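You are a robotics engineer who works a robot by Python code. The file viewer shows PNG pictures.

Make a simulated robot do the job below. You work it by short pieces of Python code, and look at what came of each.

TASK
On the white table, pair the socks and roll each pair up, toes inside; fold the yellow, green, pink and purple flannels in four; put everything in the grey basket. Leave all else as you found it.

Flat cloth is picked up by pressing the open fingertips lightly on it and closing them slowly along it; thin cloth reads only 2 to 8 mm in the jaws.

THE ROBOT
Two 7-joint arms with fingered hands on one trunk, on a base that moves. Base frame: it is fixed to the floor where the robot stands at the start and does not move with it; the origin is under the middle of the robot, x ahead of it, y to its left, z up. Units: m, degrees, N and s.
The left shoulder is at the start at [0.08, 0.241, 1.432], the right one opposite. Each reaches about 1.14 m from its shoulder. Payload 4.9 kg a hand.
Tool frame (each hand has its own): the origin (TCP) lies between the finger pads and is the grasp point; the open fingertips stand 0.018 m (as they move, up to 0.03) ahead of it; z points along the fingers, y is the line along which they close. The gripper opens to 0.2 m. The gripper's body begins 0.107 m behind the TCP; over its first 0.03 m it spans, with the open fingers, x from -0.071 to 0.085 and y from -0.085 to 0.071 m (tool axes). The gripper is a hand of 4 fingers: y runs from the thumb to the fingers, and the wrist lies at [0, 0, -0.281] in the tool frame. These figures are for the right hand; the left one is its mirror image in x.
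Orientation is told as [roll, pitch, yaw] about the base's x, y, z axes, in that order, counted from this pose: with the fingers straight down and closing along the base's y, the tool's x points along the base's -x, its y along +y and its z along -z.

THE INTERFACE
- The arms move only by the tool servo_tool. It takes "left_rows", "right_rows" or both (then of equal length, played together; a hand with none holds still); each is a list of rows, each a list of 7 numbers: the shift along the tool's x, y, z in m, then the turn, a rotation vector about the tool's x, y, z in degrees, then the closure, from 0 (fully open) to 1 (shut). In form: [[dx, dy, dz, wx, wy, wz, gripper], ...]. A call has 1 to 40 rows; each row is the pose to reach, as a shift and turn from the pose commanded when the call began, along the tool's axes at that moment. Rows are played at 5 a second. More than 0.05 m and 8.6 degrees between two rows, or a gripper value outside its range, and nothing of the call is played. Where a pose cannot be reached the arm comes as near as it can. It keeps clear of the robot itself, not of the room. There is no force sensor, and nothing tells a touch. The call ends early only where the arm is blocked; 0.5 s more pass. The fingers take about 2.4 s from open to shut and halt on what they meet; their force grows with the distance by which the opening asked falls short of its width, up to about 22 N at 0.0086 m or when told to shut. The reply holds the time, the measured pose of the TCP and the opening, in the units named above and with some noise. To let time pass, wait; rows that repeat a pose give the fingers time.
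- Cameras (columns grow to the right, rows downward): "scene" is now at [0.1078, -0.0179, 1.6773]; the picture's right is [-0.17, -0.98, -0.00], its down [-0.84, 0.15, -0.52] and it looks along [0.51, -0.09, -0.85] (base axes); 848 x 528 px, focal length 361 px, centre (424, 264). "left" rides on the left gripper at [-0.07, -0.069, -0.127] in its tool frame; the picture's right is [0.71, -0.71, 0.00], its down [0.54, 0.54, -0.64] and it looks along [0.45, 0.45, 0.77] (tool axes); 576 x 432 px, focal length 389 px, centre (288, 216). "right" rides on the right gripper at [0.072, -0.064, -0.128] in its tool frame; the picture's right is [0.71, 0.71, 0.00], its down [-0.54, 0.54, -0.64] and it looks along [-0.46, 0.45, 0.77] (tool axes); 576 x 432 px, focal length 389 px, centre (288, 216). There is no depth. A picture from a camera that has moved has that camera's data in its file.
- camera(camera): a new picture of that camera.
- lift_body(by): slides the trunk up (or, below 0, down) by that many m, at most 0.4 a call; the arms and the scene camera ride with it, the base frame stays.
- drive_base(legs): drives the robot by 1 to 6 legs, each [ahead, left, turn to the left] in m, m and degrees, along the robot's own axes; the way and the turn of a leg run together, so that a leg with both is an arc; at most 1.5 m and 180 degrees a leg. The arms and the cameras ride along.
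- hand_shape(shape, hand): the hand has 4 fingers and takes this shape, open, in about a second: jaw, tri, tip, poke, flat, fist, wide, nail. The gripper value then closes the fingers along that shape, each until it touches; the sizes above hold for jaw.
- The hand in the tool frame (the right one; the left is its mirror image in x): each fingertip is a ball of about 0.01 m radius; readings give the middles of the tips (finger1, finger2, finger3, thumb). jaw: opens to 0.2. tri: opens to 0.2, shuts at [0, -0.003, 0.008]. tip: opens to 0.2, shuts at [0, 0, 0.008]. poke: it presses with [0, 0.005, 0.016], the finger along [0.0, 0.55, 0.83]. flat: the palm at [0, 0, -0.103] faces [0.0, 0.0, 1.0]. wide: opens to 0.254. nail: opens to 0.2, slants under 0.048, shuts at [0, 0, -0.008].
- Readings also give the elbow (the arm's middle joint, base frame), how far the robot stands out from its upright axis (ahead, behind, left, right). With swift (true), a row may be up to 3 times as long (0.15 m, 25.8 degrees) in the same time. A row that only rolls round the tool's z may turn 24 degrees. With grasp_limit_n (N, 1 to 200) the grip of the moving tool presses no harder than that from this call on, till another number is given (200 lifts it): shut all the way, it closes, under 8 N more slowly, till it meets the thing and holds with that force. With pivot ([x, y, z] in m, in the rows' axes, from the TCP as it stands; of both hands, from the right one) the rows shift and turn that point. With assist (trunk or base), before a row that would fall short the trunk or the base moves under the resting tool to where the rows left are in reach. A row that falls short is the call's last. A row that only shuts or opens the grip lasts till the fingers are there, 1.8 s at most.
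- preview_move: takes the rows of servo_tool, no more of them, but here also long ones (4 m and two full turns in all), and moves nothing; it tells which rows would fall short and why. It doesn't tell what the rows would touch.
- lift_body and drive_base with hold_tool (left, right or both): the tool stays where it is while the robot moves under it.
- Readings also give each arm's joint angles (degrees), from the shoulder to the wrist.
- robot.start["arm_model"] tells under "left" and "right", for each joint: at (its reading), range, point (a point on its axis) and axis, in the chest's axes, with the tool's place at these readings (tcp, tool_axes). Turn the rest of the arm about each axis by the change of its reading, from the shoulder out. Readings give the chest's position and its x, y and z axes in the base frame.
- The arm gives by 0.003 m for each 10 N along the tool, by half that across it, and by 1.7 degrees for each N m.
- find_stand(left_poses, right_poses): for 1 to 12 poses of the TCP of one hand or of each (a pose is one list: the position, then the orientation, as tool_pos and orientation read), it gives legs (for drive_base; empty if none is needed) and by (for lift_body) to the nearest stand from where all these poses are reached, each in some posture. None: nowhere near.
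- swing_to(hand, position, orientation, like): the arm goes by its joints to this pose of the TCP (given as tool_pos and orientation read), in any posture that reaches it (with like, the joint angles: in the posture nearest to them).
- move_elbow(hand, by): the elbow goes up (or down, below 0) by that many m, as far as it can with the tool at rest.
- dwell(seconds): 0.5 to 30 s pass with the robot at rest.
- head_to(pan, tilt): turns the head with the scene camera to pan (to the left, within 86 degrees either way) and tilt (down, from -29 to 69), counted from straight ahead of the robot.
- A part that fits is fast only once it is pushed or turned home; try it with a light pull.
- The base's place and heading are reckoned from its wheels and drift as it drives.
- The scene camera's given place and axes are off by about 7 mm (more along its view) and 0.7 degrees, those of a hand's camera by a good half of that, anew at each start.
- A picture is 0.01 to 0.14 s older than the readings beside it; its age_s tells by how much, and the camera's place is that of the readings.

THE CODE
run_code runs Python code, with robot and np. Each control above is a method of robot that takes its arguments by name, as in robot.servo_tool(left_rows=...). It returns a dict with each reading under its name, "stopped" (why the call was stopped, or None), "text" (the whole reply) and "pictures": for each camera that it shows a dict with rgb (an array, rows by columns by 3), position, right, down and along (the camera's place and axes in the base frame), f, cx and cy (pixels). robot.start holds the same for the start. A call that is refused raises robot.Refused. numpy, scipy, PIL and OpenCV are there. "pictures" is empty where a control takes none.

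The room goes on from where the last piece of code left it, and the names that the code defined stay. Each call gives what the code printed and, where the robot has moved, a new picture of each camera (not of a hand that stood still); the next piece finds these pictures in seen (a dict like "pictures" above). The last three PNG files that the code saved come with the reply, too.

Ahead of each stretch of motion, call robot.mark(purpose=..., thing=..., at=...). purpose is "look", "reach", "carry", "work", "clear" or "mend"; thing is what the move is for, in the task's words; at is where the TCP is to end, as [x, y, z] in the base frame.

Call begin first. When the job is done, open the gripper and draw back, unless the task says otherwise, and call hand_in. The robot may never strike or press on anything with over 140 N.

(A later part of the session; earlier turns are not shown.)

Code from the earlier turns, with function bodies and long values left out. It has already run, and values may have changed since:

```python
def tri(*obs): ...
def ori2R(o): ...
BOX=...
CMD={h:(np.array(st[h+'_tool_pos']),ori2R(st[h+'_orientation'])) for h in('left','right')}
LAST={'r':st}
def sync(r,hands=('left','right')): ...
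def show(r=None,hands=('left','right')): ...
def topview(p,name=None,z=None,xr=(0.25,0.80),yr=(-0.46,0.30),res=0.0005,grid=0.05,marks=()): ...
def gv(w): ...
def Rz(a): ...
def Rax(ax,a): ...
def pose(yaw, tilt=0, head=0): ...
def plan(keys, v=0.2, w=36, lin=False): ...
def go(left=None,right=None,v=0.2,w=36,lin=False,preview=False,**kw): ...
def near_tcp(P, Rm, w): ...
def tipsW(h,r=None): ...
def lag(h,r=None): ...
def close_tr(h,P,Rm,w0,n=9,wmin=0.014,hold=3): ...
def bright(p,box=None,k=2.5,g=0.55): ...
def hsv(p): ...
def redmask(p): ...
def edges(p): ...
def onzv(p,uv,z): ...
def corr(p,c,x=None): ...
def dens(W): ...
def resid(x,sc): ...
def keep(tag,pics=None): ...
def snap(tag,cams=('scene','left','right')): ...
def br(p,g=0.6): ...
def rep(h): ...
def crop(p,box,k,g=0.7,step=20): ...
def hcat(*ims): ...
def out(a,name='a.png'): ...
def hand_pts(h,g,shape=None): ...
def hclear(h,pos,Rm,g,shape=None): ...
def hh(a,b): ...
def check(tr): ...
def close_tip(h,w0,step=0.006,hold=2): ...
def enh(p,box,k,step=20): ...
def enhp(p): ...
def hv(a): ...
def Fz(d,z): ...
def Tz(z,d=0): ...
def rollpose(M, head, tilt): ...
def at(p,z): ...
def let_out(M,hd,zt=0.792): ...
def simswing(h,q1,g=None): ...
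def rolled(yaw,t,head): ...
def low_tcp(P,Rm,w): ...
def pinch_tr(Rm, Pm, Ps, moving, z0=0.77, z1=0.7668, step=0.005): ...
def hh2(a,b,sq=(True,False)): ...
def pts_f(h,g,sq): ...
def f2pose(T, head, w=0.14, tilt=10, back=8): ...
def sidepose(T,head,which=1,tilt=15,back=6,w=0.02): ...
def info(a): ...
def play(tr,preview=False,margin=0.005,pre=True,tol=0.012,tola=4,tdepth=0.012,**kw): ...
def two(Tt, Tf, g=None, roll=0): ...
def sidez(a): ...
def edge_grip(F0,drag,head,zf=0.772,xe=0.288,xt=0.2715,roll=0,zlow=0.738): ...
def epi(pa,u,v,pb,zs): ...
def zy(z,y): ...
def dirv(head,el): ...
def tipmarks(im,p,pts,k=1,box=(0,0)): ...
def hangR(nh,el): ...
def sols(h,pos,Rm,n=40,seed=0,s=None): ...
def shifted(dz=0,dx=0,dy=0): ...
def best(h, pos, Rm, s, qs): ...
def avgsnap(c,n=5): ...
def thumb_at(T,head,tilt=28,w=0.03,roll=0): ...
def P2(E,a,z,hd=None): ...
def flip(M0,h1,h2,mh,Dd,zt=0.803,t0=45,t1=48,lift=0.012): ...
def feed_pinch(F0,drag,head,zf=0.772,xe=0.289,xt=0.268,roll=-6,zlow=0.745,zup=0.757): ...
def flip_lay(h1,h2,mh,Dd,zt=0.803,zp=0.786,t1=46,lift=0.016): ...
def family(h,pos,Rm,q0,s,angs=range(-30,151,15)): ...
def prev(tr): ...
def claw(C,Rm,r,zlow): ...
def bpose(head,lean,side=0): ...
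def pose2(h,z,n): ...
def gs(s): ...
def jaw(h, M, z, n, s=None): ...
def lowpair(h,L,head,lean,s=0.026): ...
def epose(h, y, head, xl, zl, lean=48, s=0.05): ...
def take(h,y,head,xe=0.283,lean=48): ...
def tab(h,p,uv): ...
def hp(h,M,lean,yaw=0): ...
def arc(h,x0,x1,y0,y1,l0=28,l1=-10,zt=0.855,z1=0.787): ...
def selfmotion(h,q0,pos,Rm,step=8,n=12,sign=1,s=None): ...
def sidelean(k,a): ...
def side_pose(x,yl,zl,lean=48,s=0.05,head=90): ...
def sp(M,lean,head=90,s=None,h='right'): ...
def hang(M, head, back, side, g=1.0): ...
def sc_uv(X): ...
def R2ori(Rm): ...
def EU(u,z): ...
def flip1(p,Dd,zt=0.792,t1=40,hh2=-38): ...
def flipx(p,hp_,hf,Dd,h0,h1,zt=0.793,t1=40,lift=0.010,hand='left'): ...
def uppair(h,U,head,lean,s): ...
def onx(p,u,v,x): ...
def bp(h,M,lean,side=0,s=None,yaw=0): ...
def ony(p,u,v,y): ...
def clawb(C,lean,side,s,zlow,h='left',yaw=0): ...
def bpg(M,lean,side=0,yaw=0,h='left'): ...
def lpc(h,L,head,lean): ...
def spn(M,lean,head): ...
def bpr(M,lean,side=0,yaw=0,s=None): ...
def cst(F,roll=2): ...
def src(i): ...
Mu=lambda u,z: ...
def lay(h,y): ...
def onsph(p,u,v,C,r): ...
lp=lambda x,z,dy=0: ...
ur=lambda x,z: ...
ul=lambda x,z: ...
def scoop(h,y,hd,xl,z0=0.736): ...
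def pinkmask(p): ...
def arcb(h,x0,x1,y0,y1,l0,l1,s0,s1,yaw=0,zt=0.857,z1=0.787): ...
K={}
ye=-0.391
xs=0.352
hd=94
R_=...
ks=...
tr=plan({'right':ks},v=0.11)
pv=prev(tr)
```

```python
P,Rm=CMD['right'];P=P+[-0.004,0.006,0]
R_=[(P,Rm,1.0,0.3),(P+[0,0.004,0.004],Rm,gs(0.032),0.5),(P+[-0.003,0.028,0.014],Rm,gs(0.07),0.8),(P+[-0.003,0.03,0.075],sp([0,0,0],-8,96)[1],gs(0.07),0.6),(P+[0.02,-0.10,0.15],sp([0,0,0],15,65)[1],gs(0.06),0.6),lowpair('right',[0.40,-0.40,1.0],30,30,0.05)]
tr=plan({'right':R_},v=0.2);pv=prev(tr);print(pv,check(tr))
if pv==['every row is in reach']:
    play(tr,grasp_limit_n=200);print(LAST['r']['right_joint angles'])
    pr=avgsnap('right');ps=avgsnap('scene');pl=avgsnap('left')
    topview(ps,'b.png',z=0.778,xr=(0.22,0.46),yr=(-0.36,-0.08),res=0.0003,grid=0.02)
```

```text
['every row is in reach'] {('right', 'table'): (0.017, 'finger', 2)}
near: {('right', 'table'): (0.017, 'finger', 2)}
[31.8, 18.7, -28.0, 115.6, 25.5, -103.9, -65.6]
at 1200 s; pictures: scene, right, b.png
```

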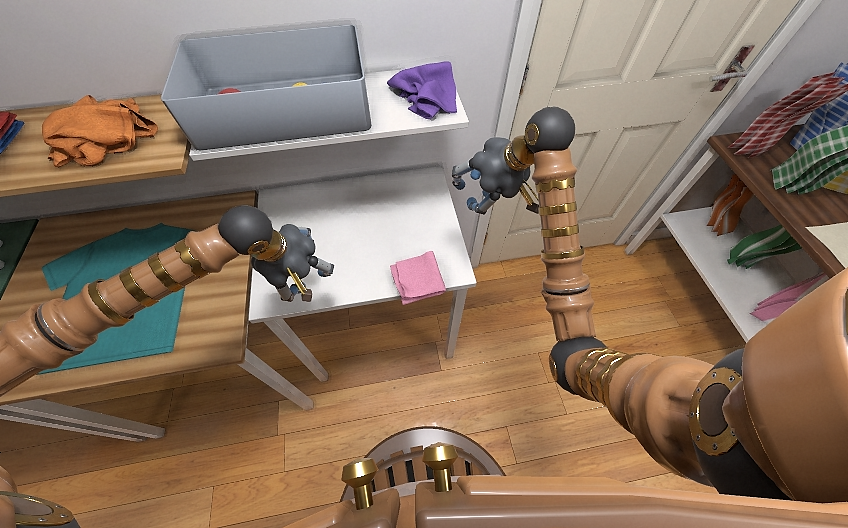

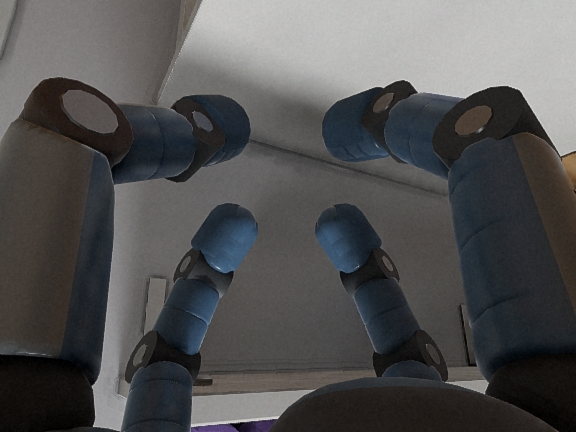

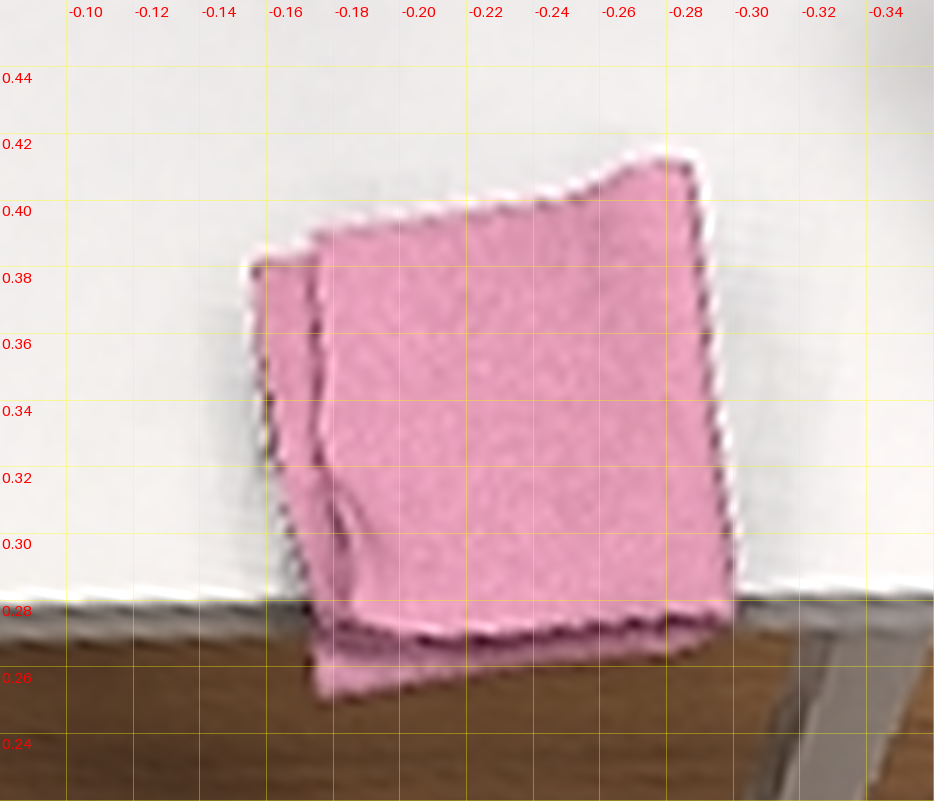

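```python
y=-0.229;hd=6
ks=[uppair('left',[0.285,-0.10,0.86],10,30,0.075),uppair('left',[0.283,y,0.812],hd,40,0.082),(*uppair('left',[0.298,y,0.796],hd,44,0.084),0.4),(*uppair('left',[0.318,y,0.794],hd,46,0.084),0.4),(*uppair('left',[0.318,y,0.783],hd,44,0.084),0.4),(*uppair('left',[0.308,y,0.783],hd,44,0.084),0.5)]
robot.mark(purpose='reach',thing='pink flannel',at=[0.28,y,0.77])
tr=plan({'left':ks},0.18,w=40);pv=prev(tr);print(pv,check(tr))
if pv==['every row is in reach']:
    play(tr);print(tipsW('left').round(3))
    ps=avgsnap('scene');pl=avgsnap('left')
    topview(ps,'b.png',z=0.778,xr=(0.20,0.44),yr=(-0.36,-0.08),res=0.0004,grid=0.02)
    out(crop(pl,(60,60,520,340),2.5,0.55,40),'a.png')
```

```text
['every row is in reach'] {('left', 'table'): (0.009, 'finger', 13)}
near: {('left', 'table'): (0.009, 'finger', 13)}
[[ 0.253 -0.278  0.725]
 [ 0.314 -0.272  0.784]
 [ 0.305 -0.188  0.783]
 [ 0.244 -0.195  0.725]]
at 1204 s; pictures: scene, left, b.png, a.png
```

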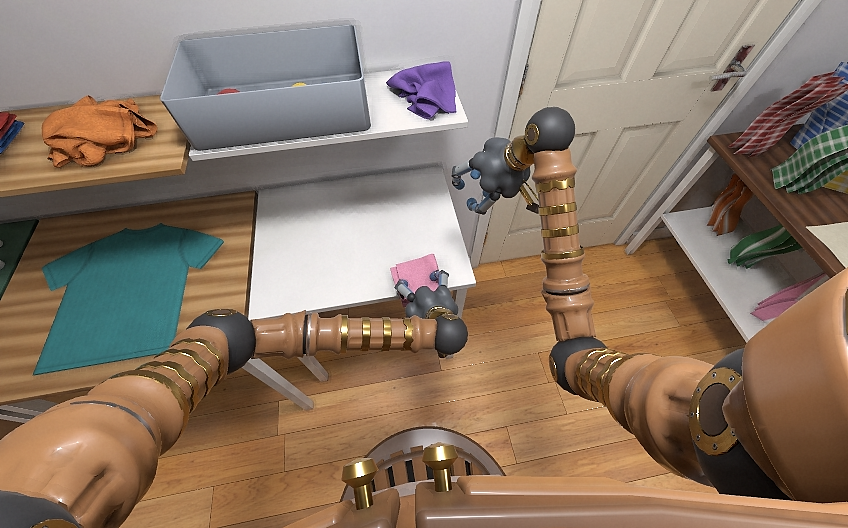

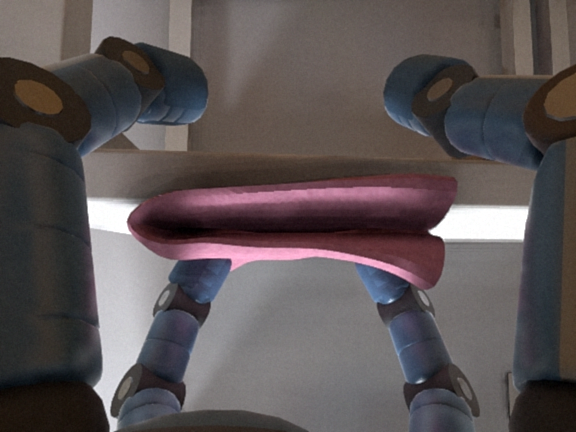

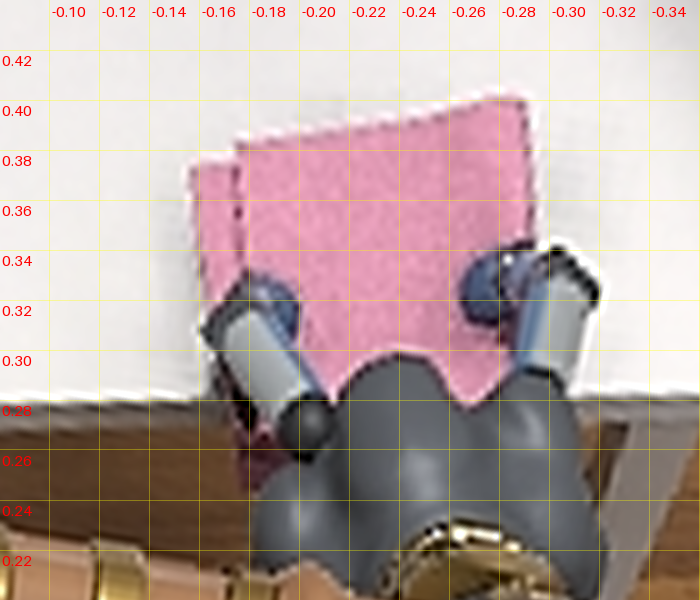

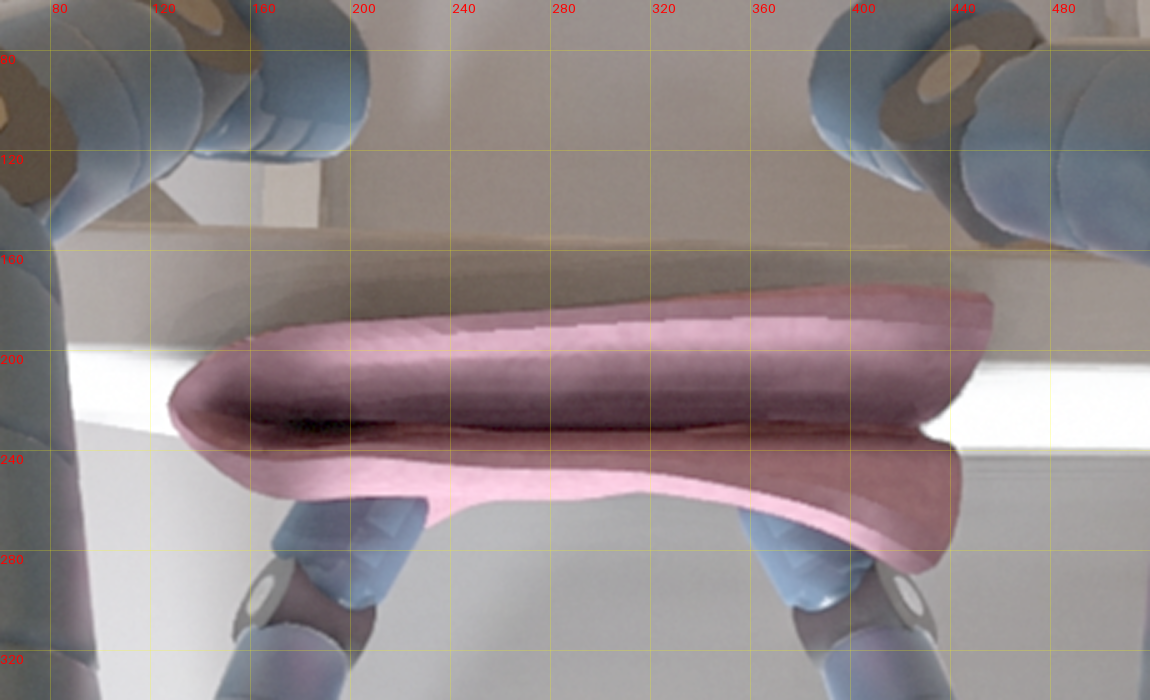

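```python
a=lowpair('left',[0.2665,y-0.003,0.758],hd,49,0.034)
ks=[(*uppair('left',[0.315,y,0.796],hd,46,0.080),0.5),(*lowpair('left',[0.267,y-0.003,0.748],hd,49,0.058),0.6),(a[0],a[1],1.0,1.0),(None,None,1.0,0.4)]
robot.mark(purpose='carry',thing='pink flannel',at=[0.616,0.022,1.185])
go(left=ks,v=0.1,grasp_limit_n=200)
T=tipsW('left');dd=np.linalg.norm((T[1]+T[2]-T[0]-T[3])/2);print(T.round(4),dd)
pl0=avgsnap('left');M=T.mean(0);yb=0.022
if dd>0.024:
    ks=[(*bp('left',M+[-0.002,0,0.035],46,yaw=3),0.6),bp('left',[0.30,-0.19,0.93],40),bp('left',[0.36,-0.10,1.18],36),bp('left',[0.44,-0.02,1.385],36),bp('left',[0.56,0.012,1.398],36,1),bp('left',[0.675,yb,1.365],33,1),bp('left',[0.712,yb,1.285],28,1),bp('left',[0.692,yb,1.254],22,1)]
    tr=plan({'left':ks},0.17);pv=prev(tr);print(pv,check(tr))
    if pv==['every row is in reach']:
        play(tr);rep('left')
        ps=avgsnap('scene');pl=avgsnap('left')
        out(hcat(bright(pl0,None,1.3,0.55),bright(pl,None,1.3,0.55)),'a.png');out(crop(ps,(200,0,400,130),5,0.7,20),'b.png')
```

```text
near: {('left', 'table'): (-0.003, 'finger', 10)}
[[ 0.274  -0.2404  0.7635]
 [ 0.2925 -0.2425  0.7826]
 [ 0.2901 -0.218   0.7834]
 [ 0.2726 -0.2221  0.763 ]] 0.026789083597614897
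['every row is in reach'] {('left', 'table'): (0.001, 'finger', 0)}
near: {('left', 'table'): (0.001, 'finger', 0)}
left lag [ 0.6  1.6 -1.5] tipz [1.2462 1.256  1.2541 1.2455] open 0.0162 [[-0.0139, -0.0046, 0.0066], [0.0026, 0.016, 0.0068], [0.0173, 0.0024, 0.0087], [-0.0009, -0.015, 0.0077]]
at 1216 s; pictures: scene, left, a.png, b.png
```

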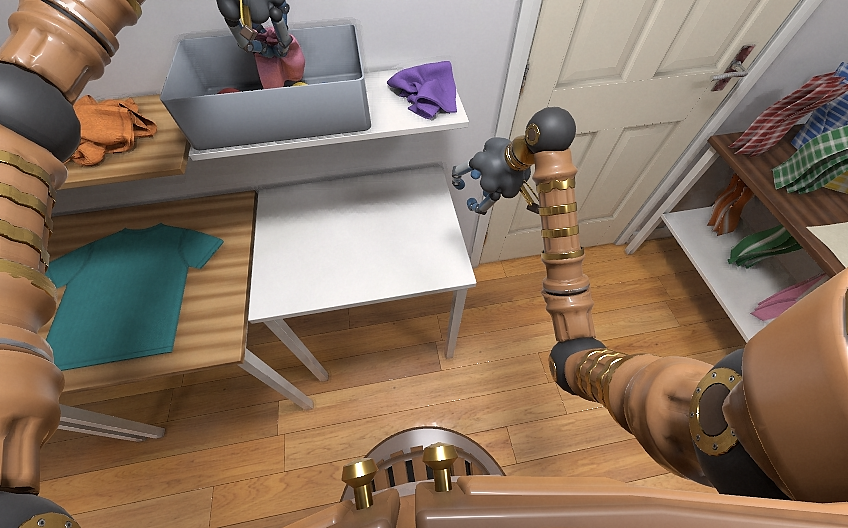

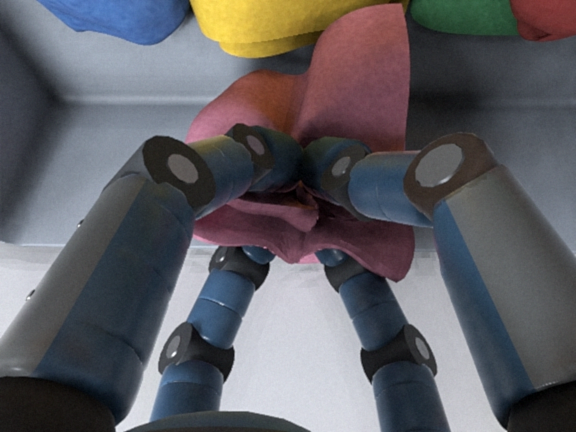

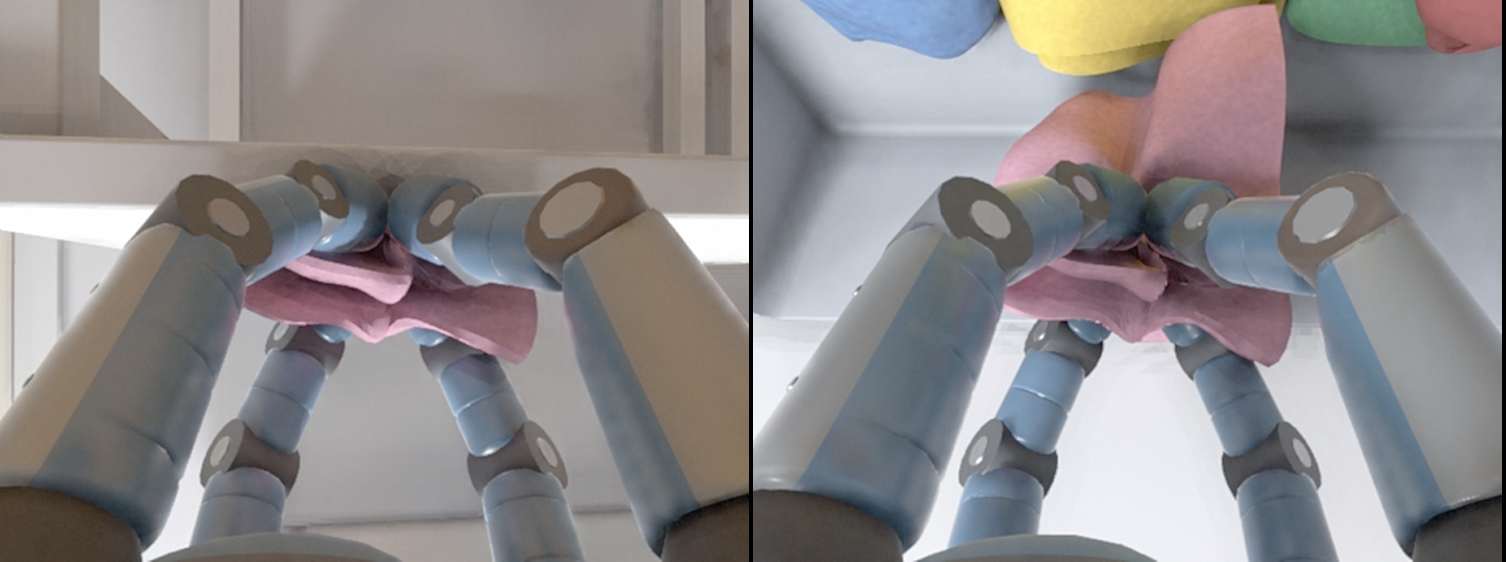

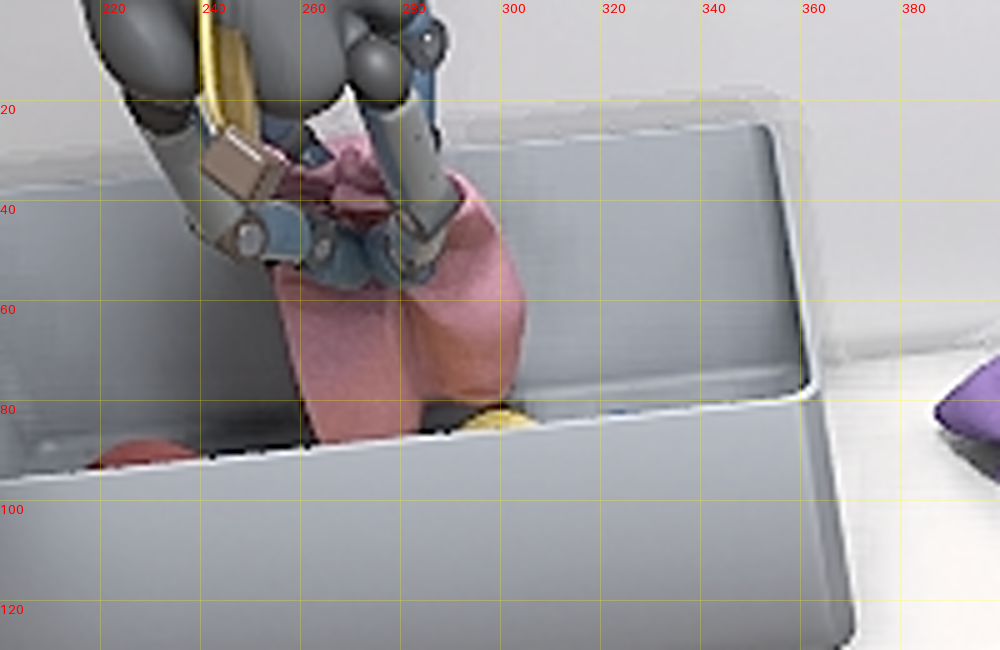

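```python
ks=[bp('left',[0.660,yb,1.230],13,1),bp('left',[0.640,yb,1.197],5,1),(*bp('left',[0.616,yb,1.183],0,1),0.7)]
rl=[(*bp('left',[0.620,yb,1.190],0,1,s=0.052),0.8),(*bp('left',[0.622,yb,1.225],0,1,s=0.056),0.7),bp('left',[0.60,yb,1.31],-3,1,s=0.07)]
tr=plan({'left':ks+rl},0.08);pv=prev(tr);print(pv,check(tr))
if pv==['every row is in reach']:
    go(left=ks,v=0.07);pl0=avgsnap('left')
    robot.mark(purpose='clear',thing='pink flannel',at=[0.60,yb,1.31])
    go(left=rl,v=0.12);rep('left')
    pl=avgsnap('left');ps=avgsnap('scene',8)
    out(hcat(bright(pl0,None,1.3,0.55),bright(pl,None,1.3,0.55)),'a.png')
    topview(pl,'b.png',z=1.16,xr=(0.53,0.78),yr=(-0.16,0.22),res=0.0004,grid=0.02)
    topview(ps,'c.png',z=1.128,xr=(0.50,0.80),yr=(-0.42,-0.15),res=0.0003,grid=0.02)
```

```text
['every row is in reach'] {('left', 'bF'): (0.013, 'finger', 13)}
near: {('left', 'bF'): (0.018, 'finger', 9)}
near: {('left', 'bF'): (0.013, 'finger', 3)}
left lag [-0.5  2.2  0.3] tipz [1.3093 1.3064 1.3047 1.3082] open 0.0782 [[-0.0491, 0.0002, 0.0087], [0.0002, 0.0489, 0.0078], [0.0495, 0.0006, 0.0079], [-0.0001, -0.0494, 0.0082]]
at 1222 s; pictures: scene, left, a.png, b.png, c.png
```

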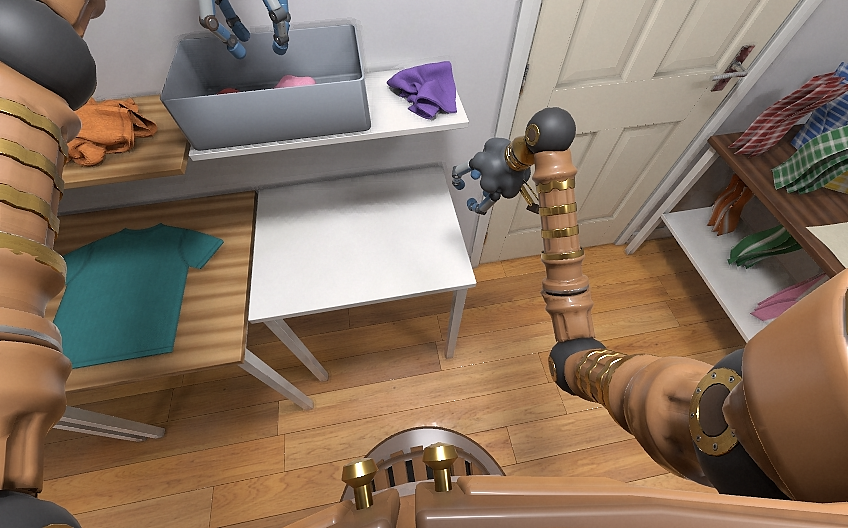

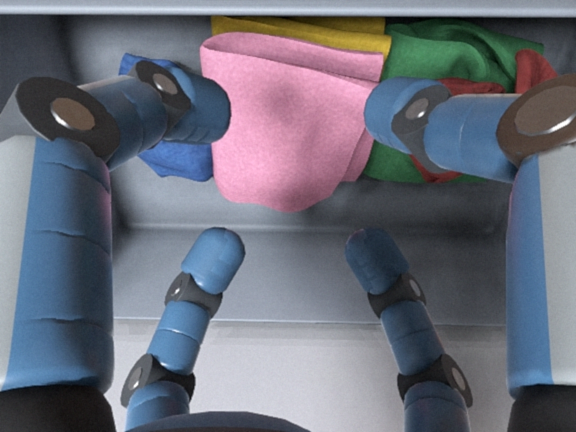

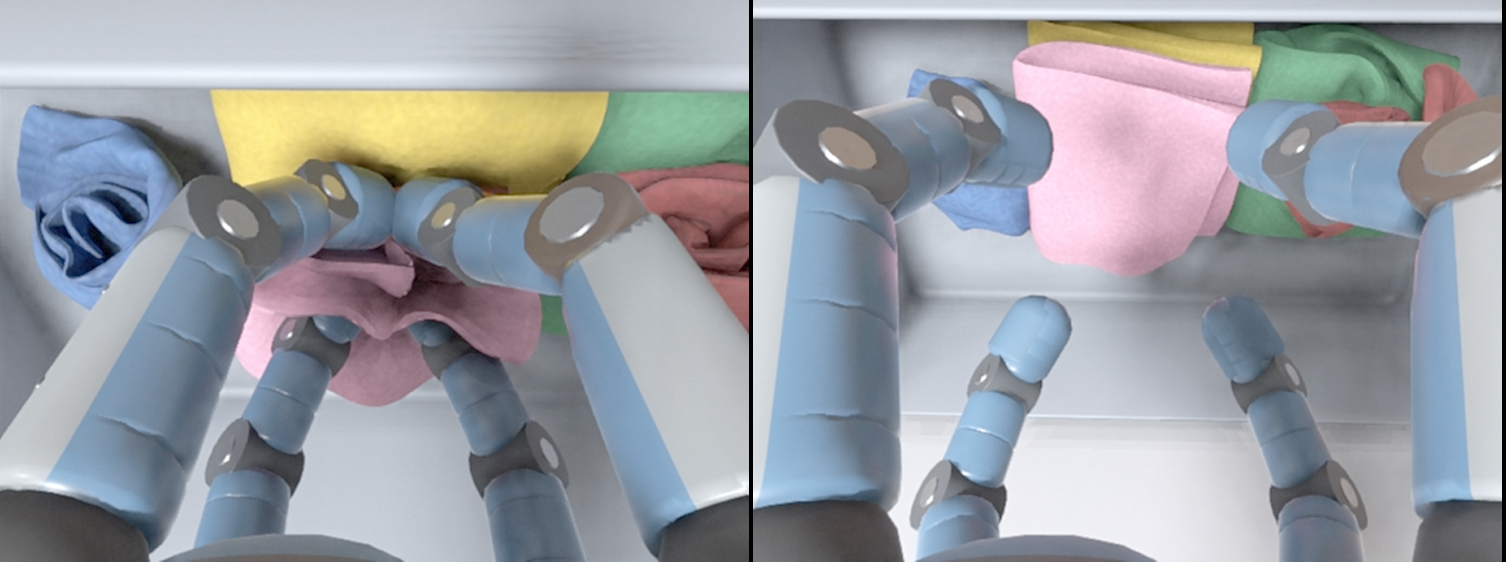

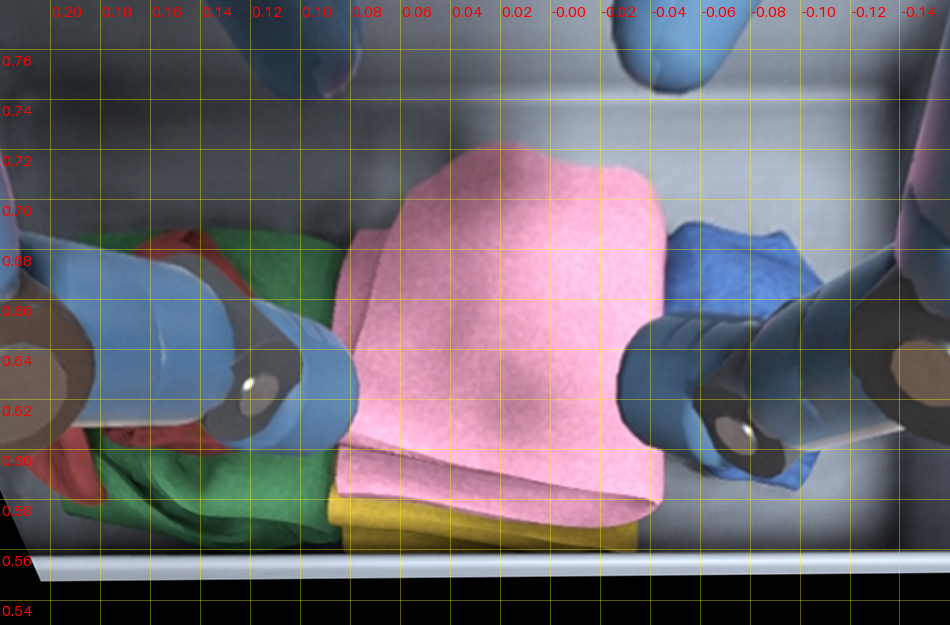

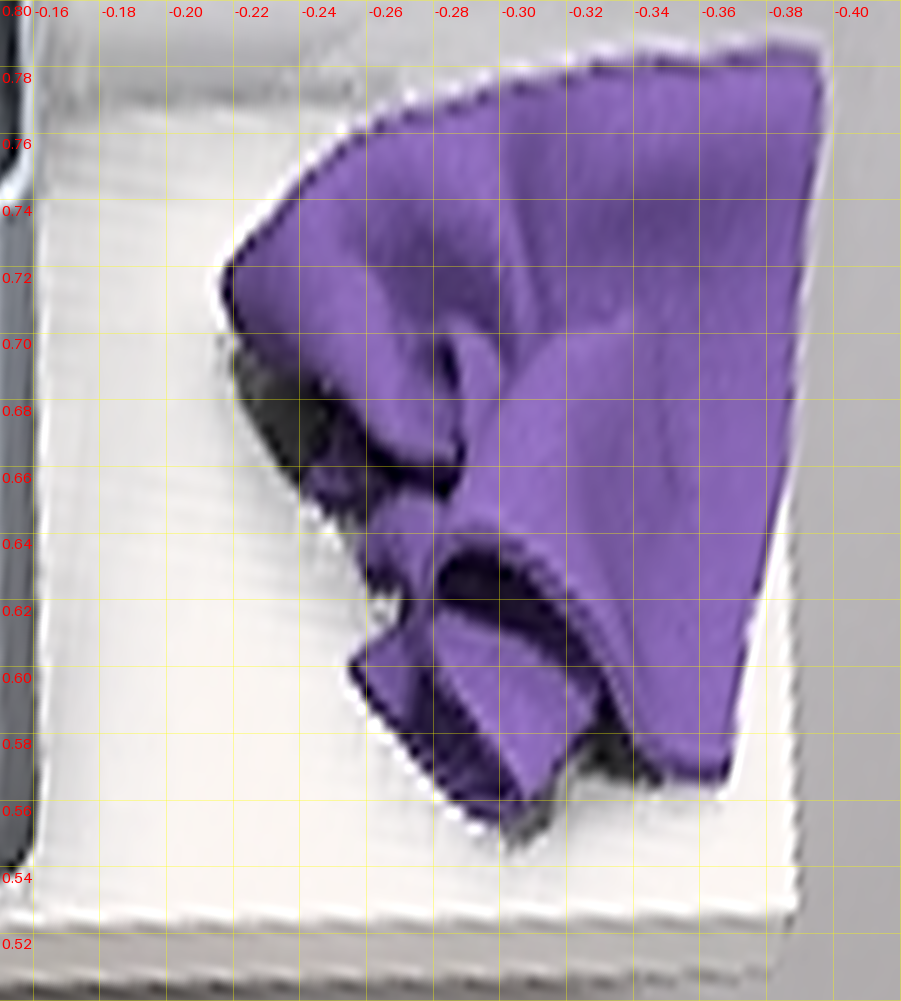

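```python
pl=avgsnap('left',8)
out(hcat(crop(pl,(190,120,400,230),4.5,0.9,20),crop(ps,(265,62,325,95),12,0.8,10)),'a.png')
print(tri((ps,290,75),(pl,288,212)),tri((ps,313,78),(pl,225,197)),tri((ps,277,86),(pl,333,193)))
```

```text
(array([0.716 , 0.0169, 1.1704]), [0.0019, 0.0019]) (array([ 0.7039, -0.0379,  1.1652]), [0.0004, 0.0004]) (array([0.7077, 0.0559, 1.1513]), [0.0037, 0.0037])
at 1222 s; pictures: a.png
```

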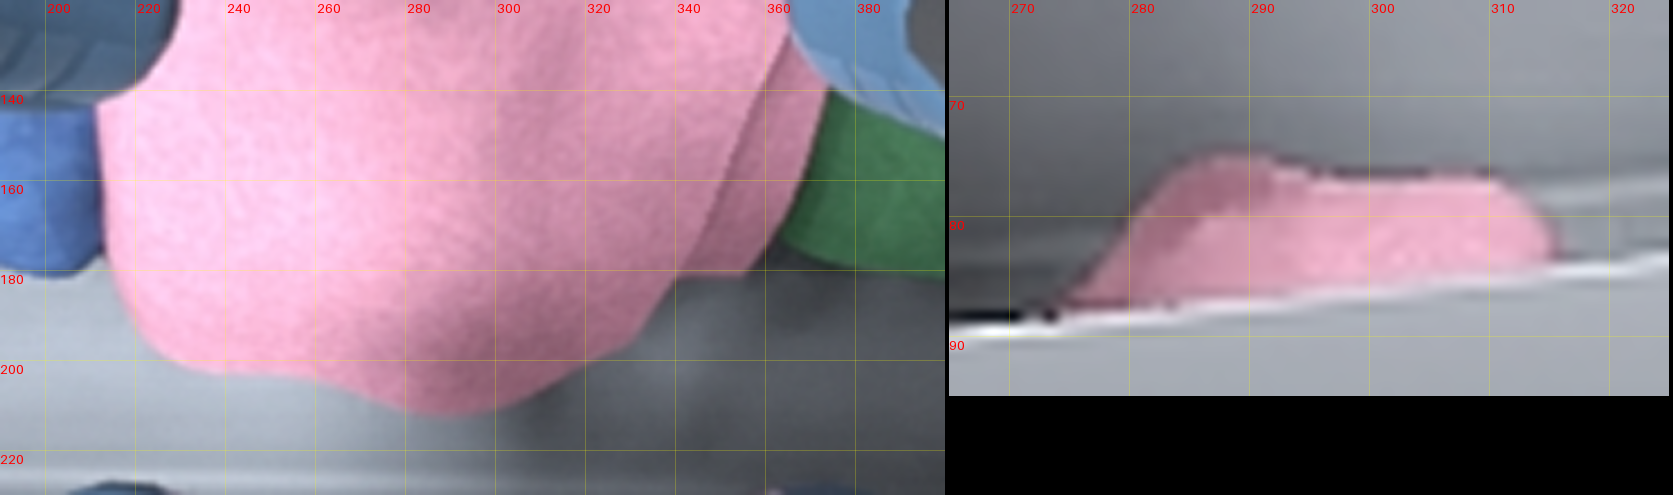

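```python
ZS=1.1225
lp=lambda x,z,y=-0.386: lowpair('right',[x,y,z],0,36,0.06)
R_=[lowpair('right',[0.44,-0.39,1.15],12,34,0.06),lp(0.55,1.175),(*lp(0.598,1.160),0.5),(*lp(0.600,ZS+0.0115),0.6)]
L_=[bp('left',[0.50,0.03,1.31],6,4,s=0.06),bp('left',[0.41,0.04,1.24],14,12,s=0.06),bp('left',[0.37,0.05,1.13],14,22,s=0.06),bp('left',[0.35,0.05,1.03],10,36,s=0.06)]
robot.mark(purpose='reach',thing='purple flannel',at=[0.62,-0.386,1.15])
tr=plan({'right':R_,'left':L_},0.2);pv=prev(tr);print(pv,check(tr))
if pv==['every row is in reach']:
    play(tr,margin=0.0);rep('right');print(tipsW('right').round(4),LAST['r']['right_joint angles'])
    pr=avgsnap('right');out(crop(pr,(100,20,576,320),2.5,0.55,40),'a.png')
```

```text
['every row is in reach'] {('right', 'shelf'): (-0.001, 'finger', 13)}
near: {('right', 'shelf'): (-0.001, 'finger', 13)}
Traceback (most recent call last):
  File "code423", line 9, in <module>
    play(tr,margin=0.0);rep('right');print(tipsW('right').round(4),LAST['r']['right_joint angles'])
    ~~~~^^^^^^^^^^^^^^^
  File "code123", line 14, in play
    if (k=='table' and d<-tdepth) or (k!='table' and d<margin): raise RuntimeError('too near, not played')
                                                                ^^^^^^^^^^^^^^^^^^^^^^^^^^^^^^^^^^^^^^^^^^
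RuntimeError: too near, not played
at 1222 s; pictures: scene
```

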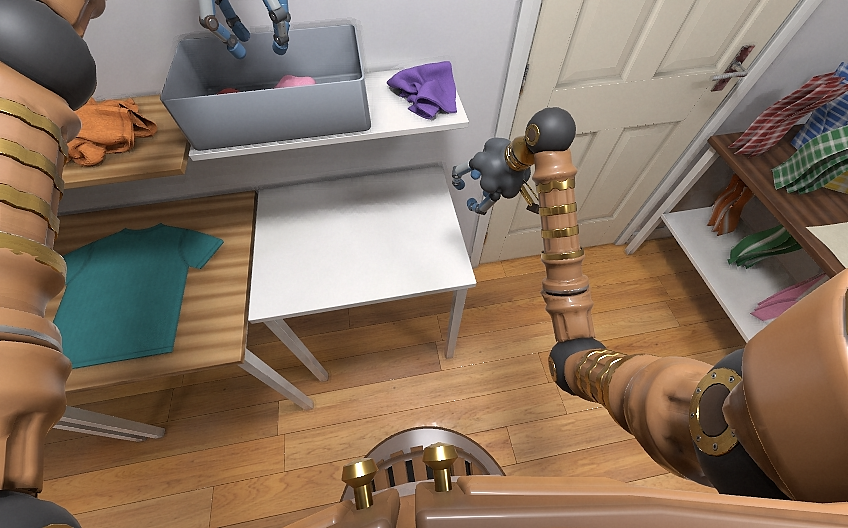

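```python
print(BOX['shelf'])
play(tr,margin=-0.003);rep('right');print(tipsW('right').round(4),LAST['r']['right_joint angles'])
pr=avgsnap('right');out(crop(pr,(100,20,576,320),2.5,0.55,40),'a.png')
```

```text
([0.528, -0.4, 1.105], [0.78, 0.245, 1.125])
near: {('right', 'shelf'): (-0.001, 'finger', 13)}
right lag [ 0.4  1.9 -0.1] tipz [1.1343 1.1685 1.1685 1.1339] open 0.0647 [[0.0416, -0.0007, 0.0074], [-0.0002, 0.0415, 0.0083], [-0.042, -0.0004, 0.0085], [-0.0003, -0.042, 0.0085]]
[[ 0.6002 -0.3552  1.1343]
 [ 0.6488 -0.3549  1.1685]
 [ 0.6487 -0.4141  1.1685]
 [ 0.6011 -0.414   1.1339]] [16.7, 45.0, -25.4, 92.0, 13.0, -96.5, -31.4]
at 1226 s; pictures: scene, right, left, a.png
```

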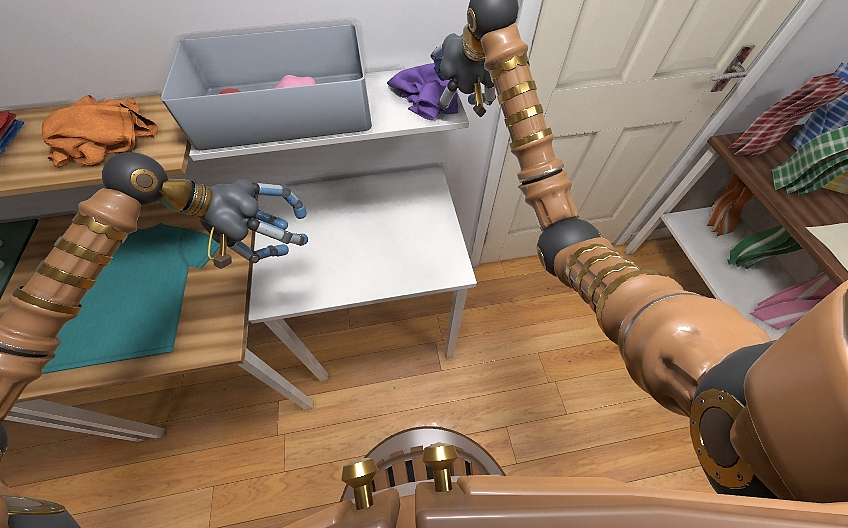

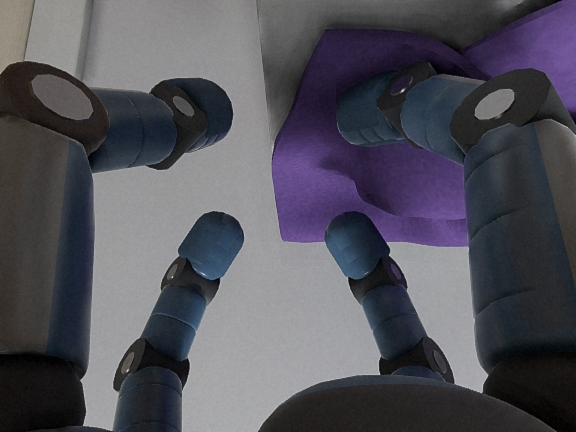

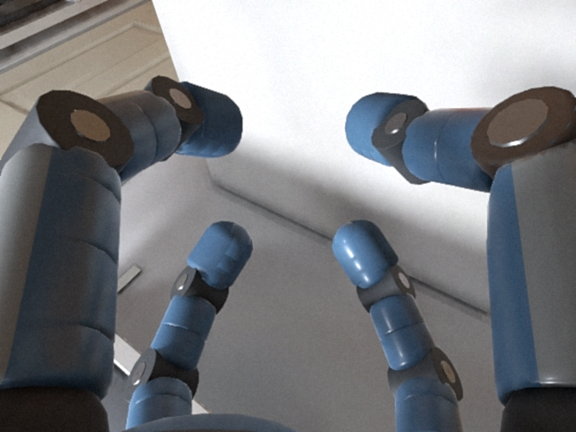

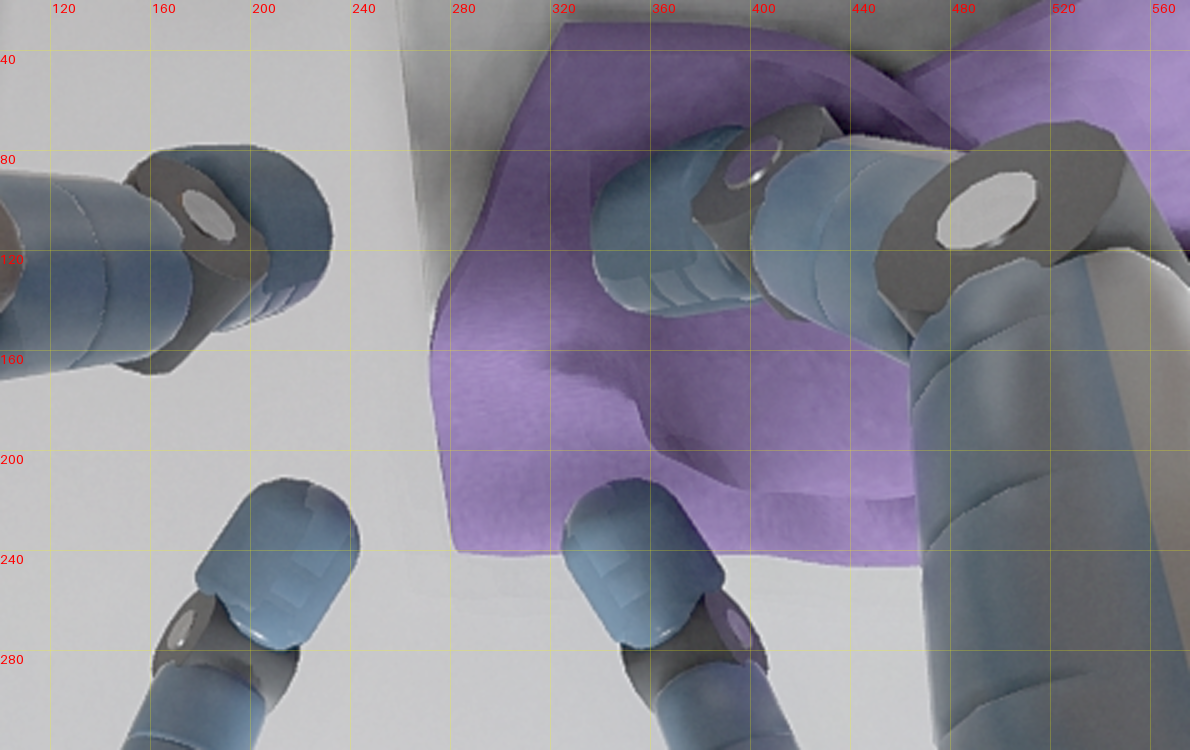

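```python
DZ=ZS-0.7627
R_=[(*lp(0.536,ZS+0.0112,-0.376),1.2),(*lp(0.532,ZS+0.032,-0.376),0.4),lowpair('right',[0.478,-0.36,0.79+DZ],0,42,0.055),epose('right',-0.348,0,0.465,0.740+DZ)]
robot.mark(purpose='work',thing='purple flannel',at=[0.48,-0.348,1.115])
tr=plan({'right':R_},0.15);pv=prev(tr);print(pv,check(tr))
if pv==['every row is in reach']:
    play(tr,margin=-0.003);print(tipsW('right').round(4),LAST['r']['right_joint angles'])
    pr=avgsnap('right');ps=avgsnap('scene');out(crop(pr,(100,60,500,320),2.8,0.55,40),'a.png')
    topview(ps,'c.png',z=1.125,xr=(0.46,0.78),yr=(-0.42,-0.15),res=0.0004,grid=0.02)
```

```text
['every row is in reach'] {('right', 'shelf'): (-0.001, 'finger', 0)}
near: {('right', 'shelf'): (-0.001, 'finger', 0)}
[[ 0.4653 -0.3256  1.1051]
 [ 0.4933 -0.3257  1.1358]
 [ 0.4942 -0.3673  1.1356]
 [ 0.4651 -0.3685  1.1032]] [21.3, 20.5, -30.8, 122.7, 1.2, -92.7, -31.9]
at 1229 s; pictures: scene, right, a.png, c.png
```

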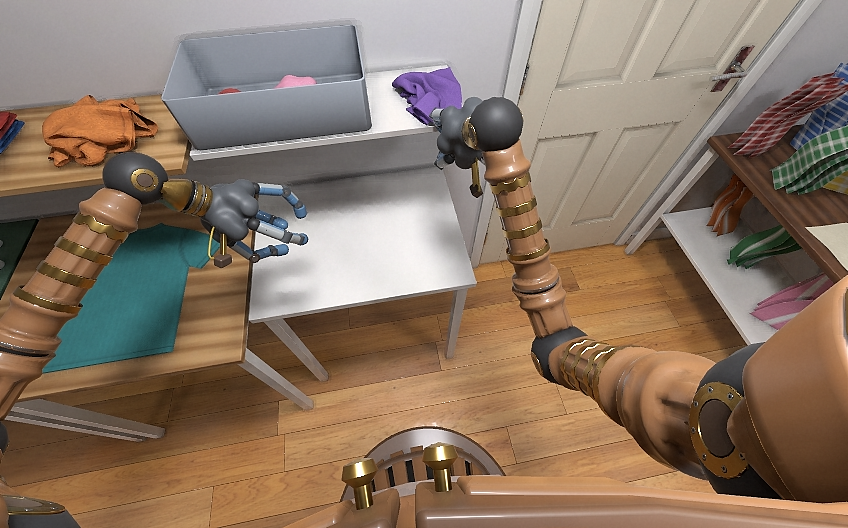

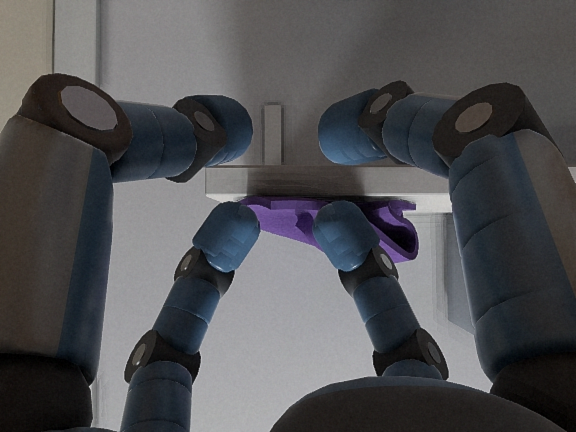

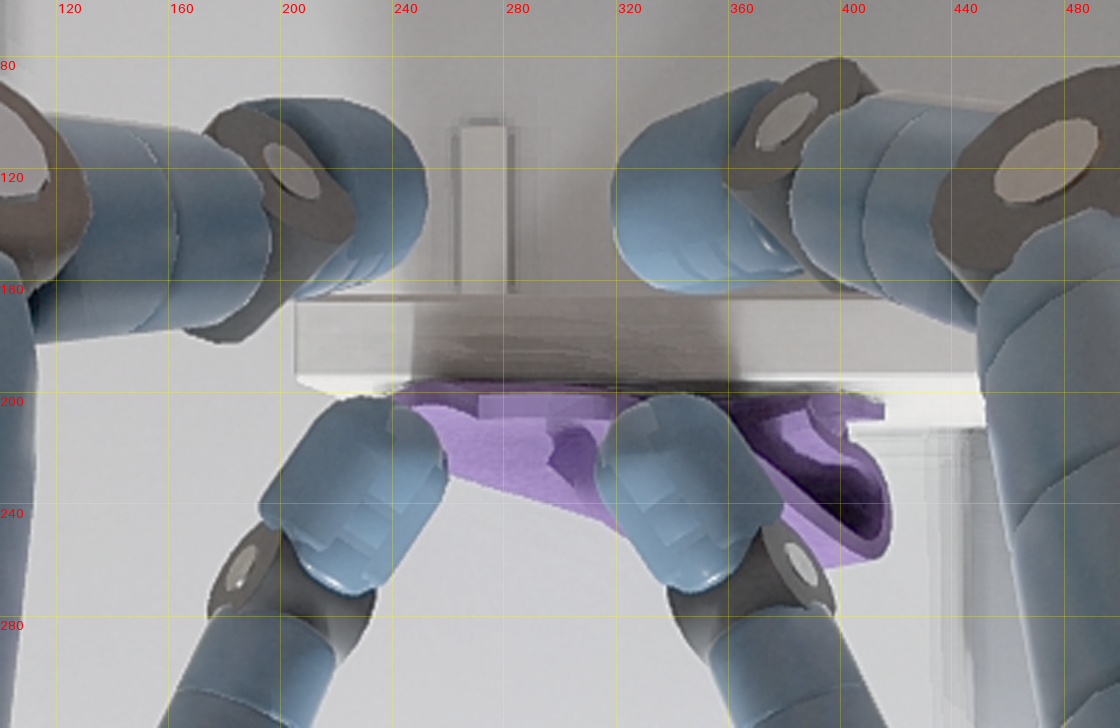

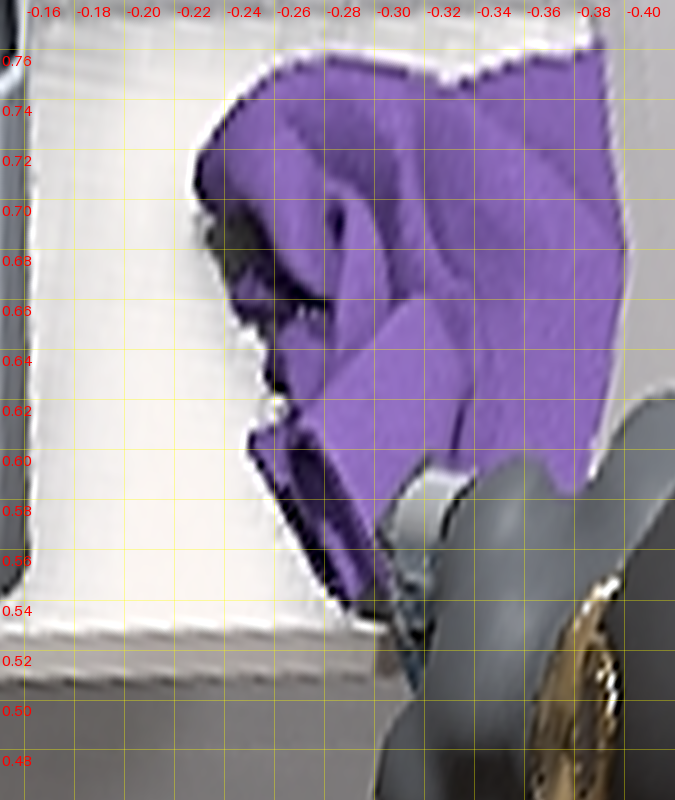

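```python
y=-0.348;xe=0.529
ks=[(*epose('right',y,0,xe-0.023,0.7465+DZ,48,0.046),0.7),(*epose('right',y,0,xe-0.016,0.7565+DZ,48,0.027),0.5),(*epose('right',y,0,xe-0.015,0.7585+DZ,48,0.023)[:2],1.0,0.6),(None,None,1.0,0.4)]
go(right=ks,v=0.1,margin=-0.008)
T=tipsW('right');dd=np.linalg.norm(T[1]+T[2]-T[0]-T[3])/2;print(T.round(3),dd);pr0=avgsnap('right')
out(crop(pr0,(140,100,440,300),3.5,0.55,40),'a.png')
```

```text
near: {('right', 'shelf'): (-0.005, 'finger', 9)}
[[ 0.515 -0.342  1.123]
 [ 0.525 -0.34   1.132]
 [ 0.53  -0.353  1.134]
 [ 0.515 -0.355  1.122]] 0.016323449390370906
at 1232 s; pictures: scene, right, a.png
```

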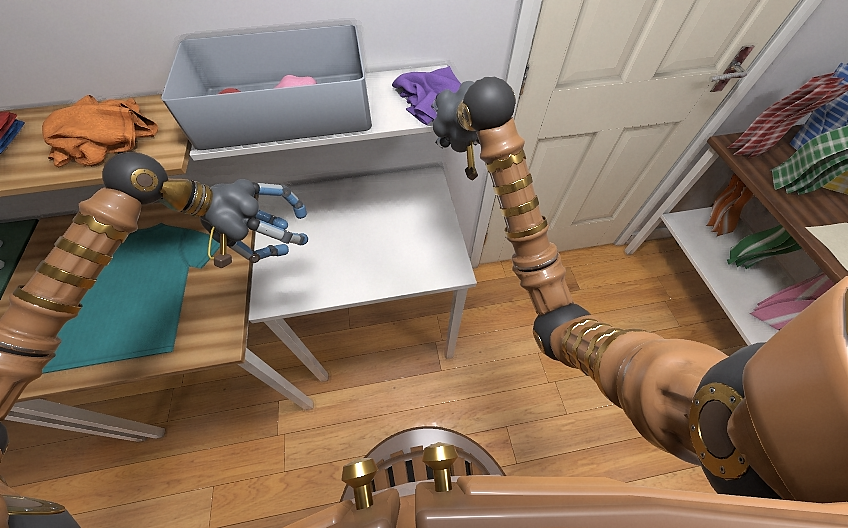

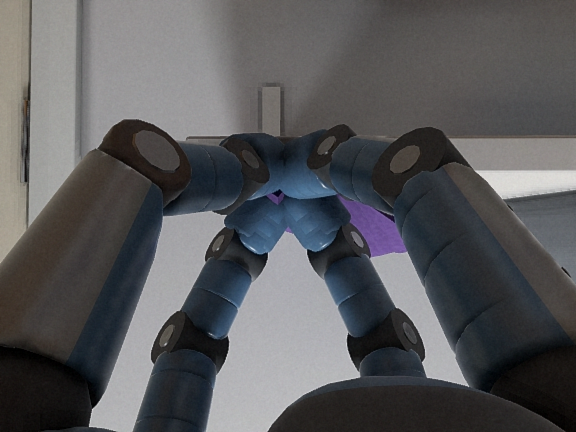

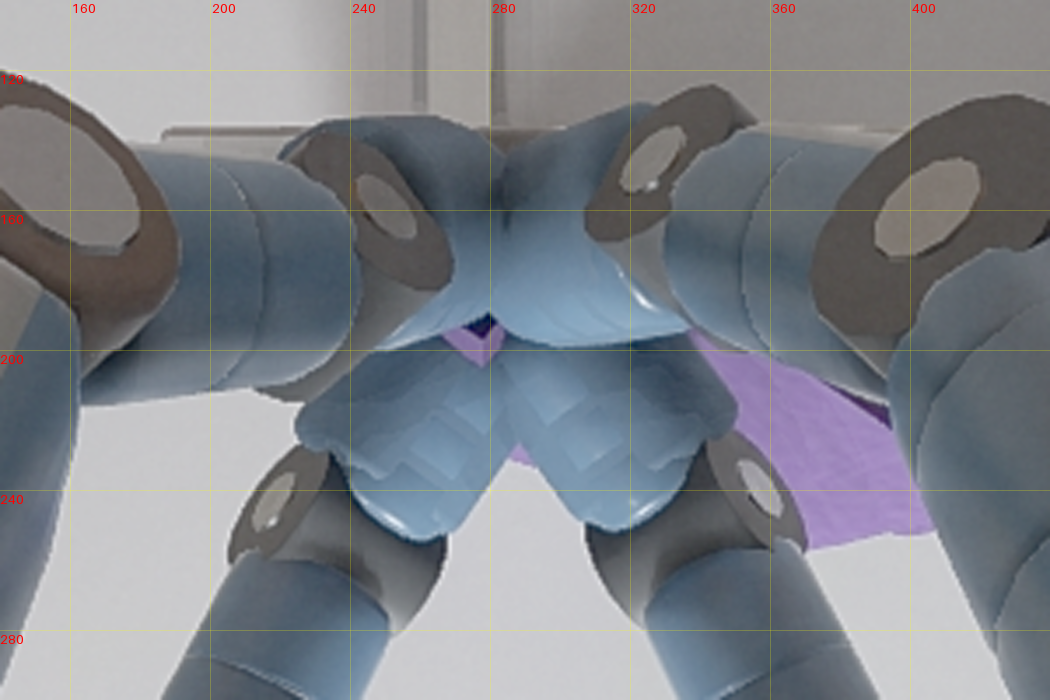

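```python
P,Rm=CMD['right']
ks=[(P+[-0.020,0.003,0.002],Rm,1.0,0.7),(P+[-0.022,0.003,-0.004],Rm,gs(0.05),0.8)]
robot.mark(purpose='mend',thing='purple flannel',at=[0.52,-0.345,1.125])
go(right=ks,v=0.1,margin=-0.008)
pr=avgsnap('right');ps=avgsnap('scene');out(crop(pr,(140,100,440,300),3.5,0.5,20),'a.png');print(tipsW('right').round(3))
out(crop(ps,(385,55,485,150),9,0.7,10),'b.png')
```

```text
near: {('right', 'shelf'): (-0.001, 'finger', 0)}
[[ 0.485 -0.319  1.104]
 [ 0.517 -0.319  1.139]
 [ 0.518 -0.367  1.138]
 [ 0.486 -0.367  1.102]]
at 1234 s; pictures: scene, right, a.png, b.png
```

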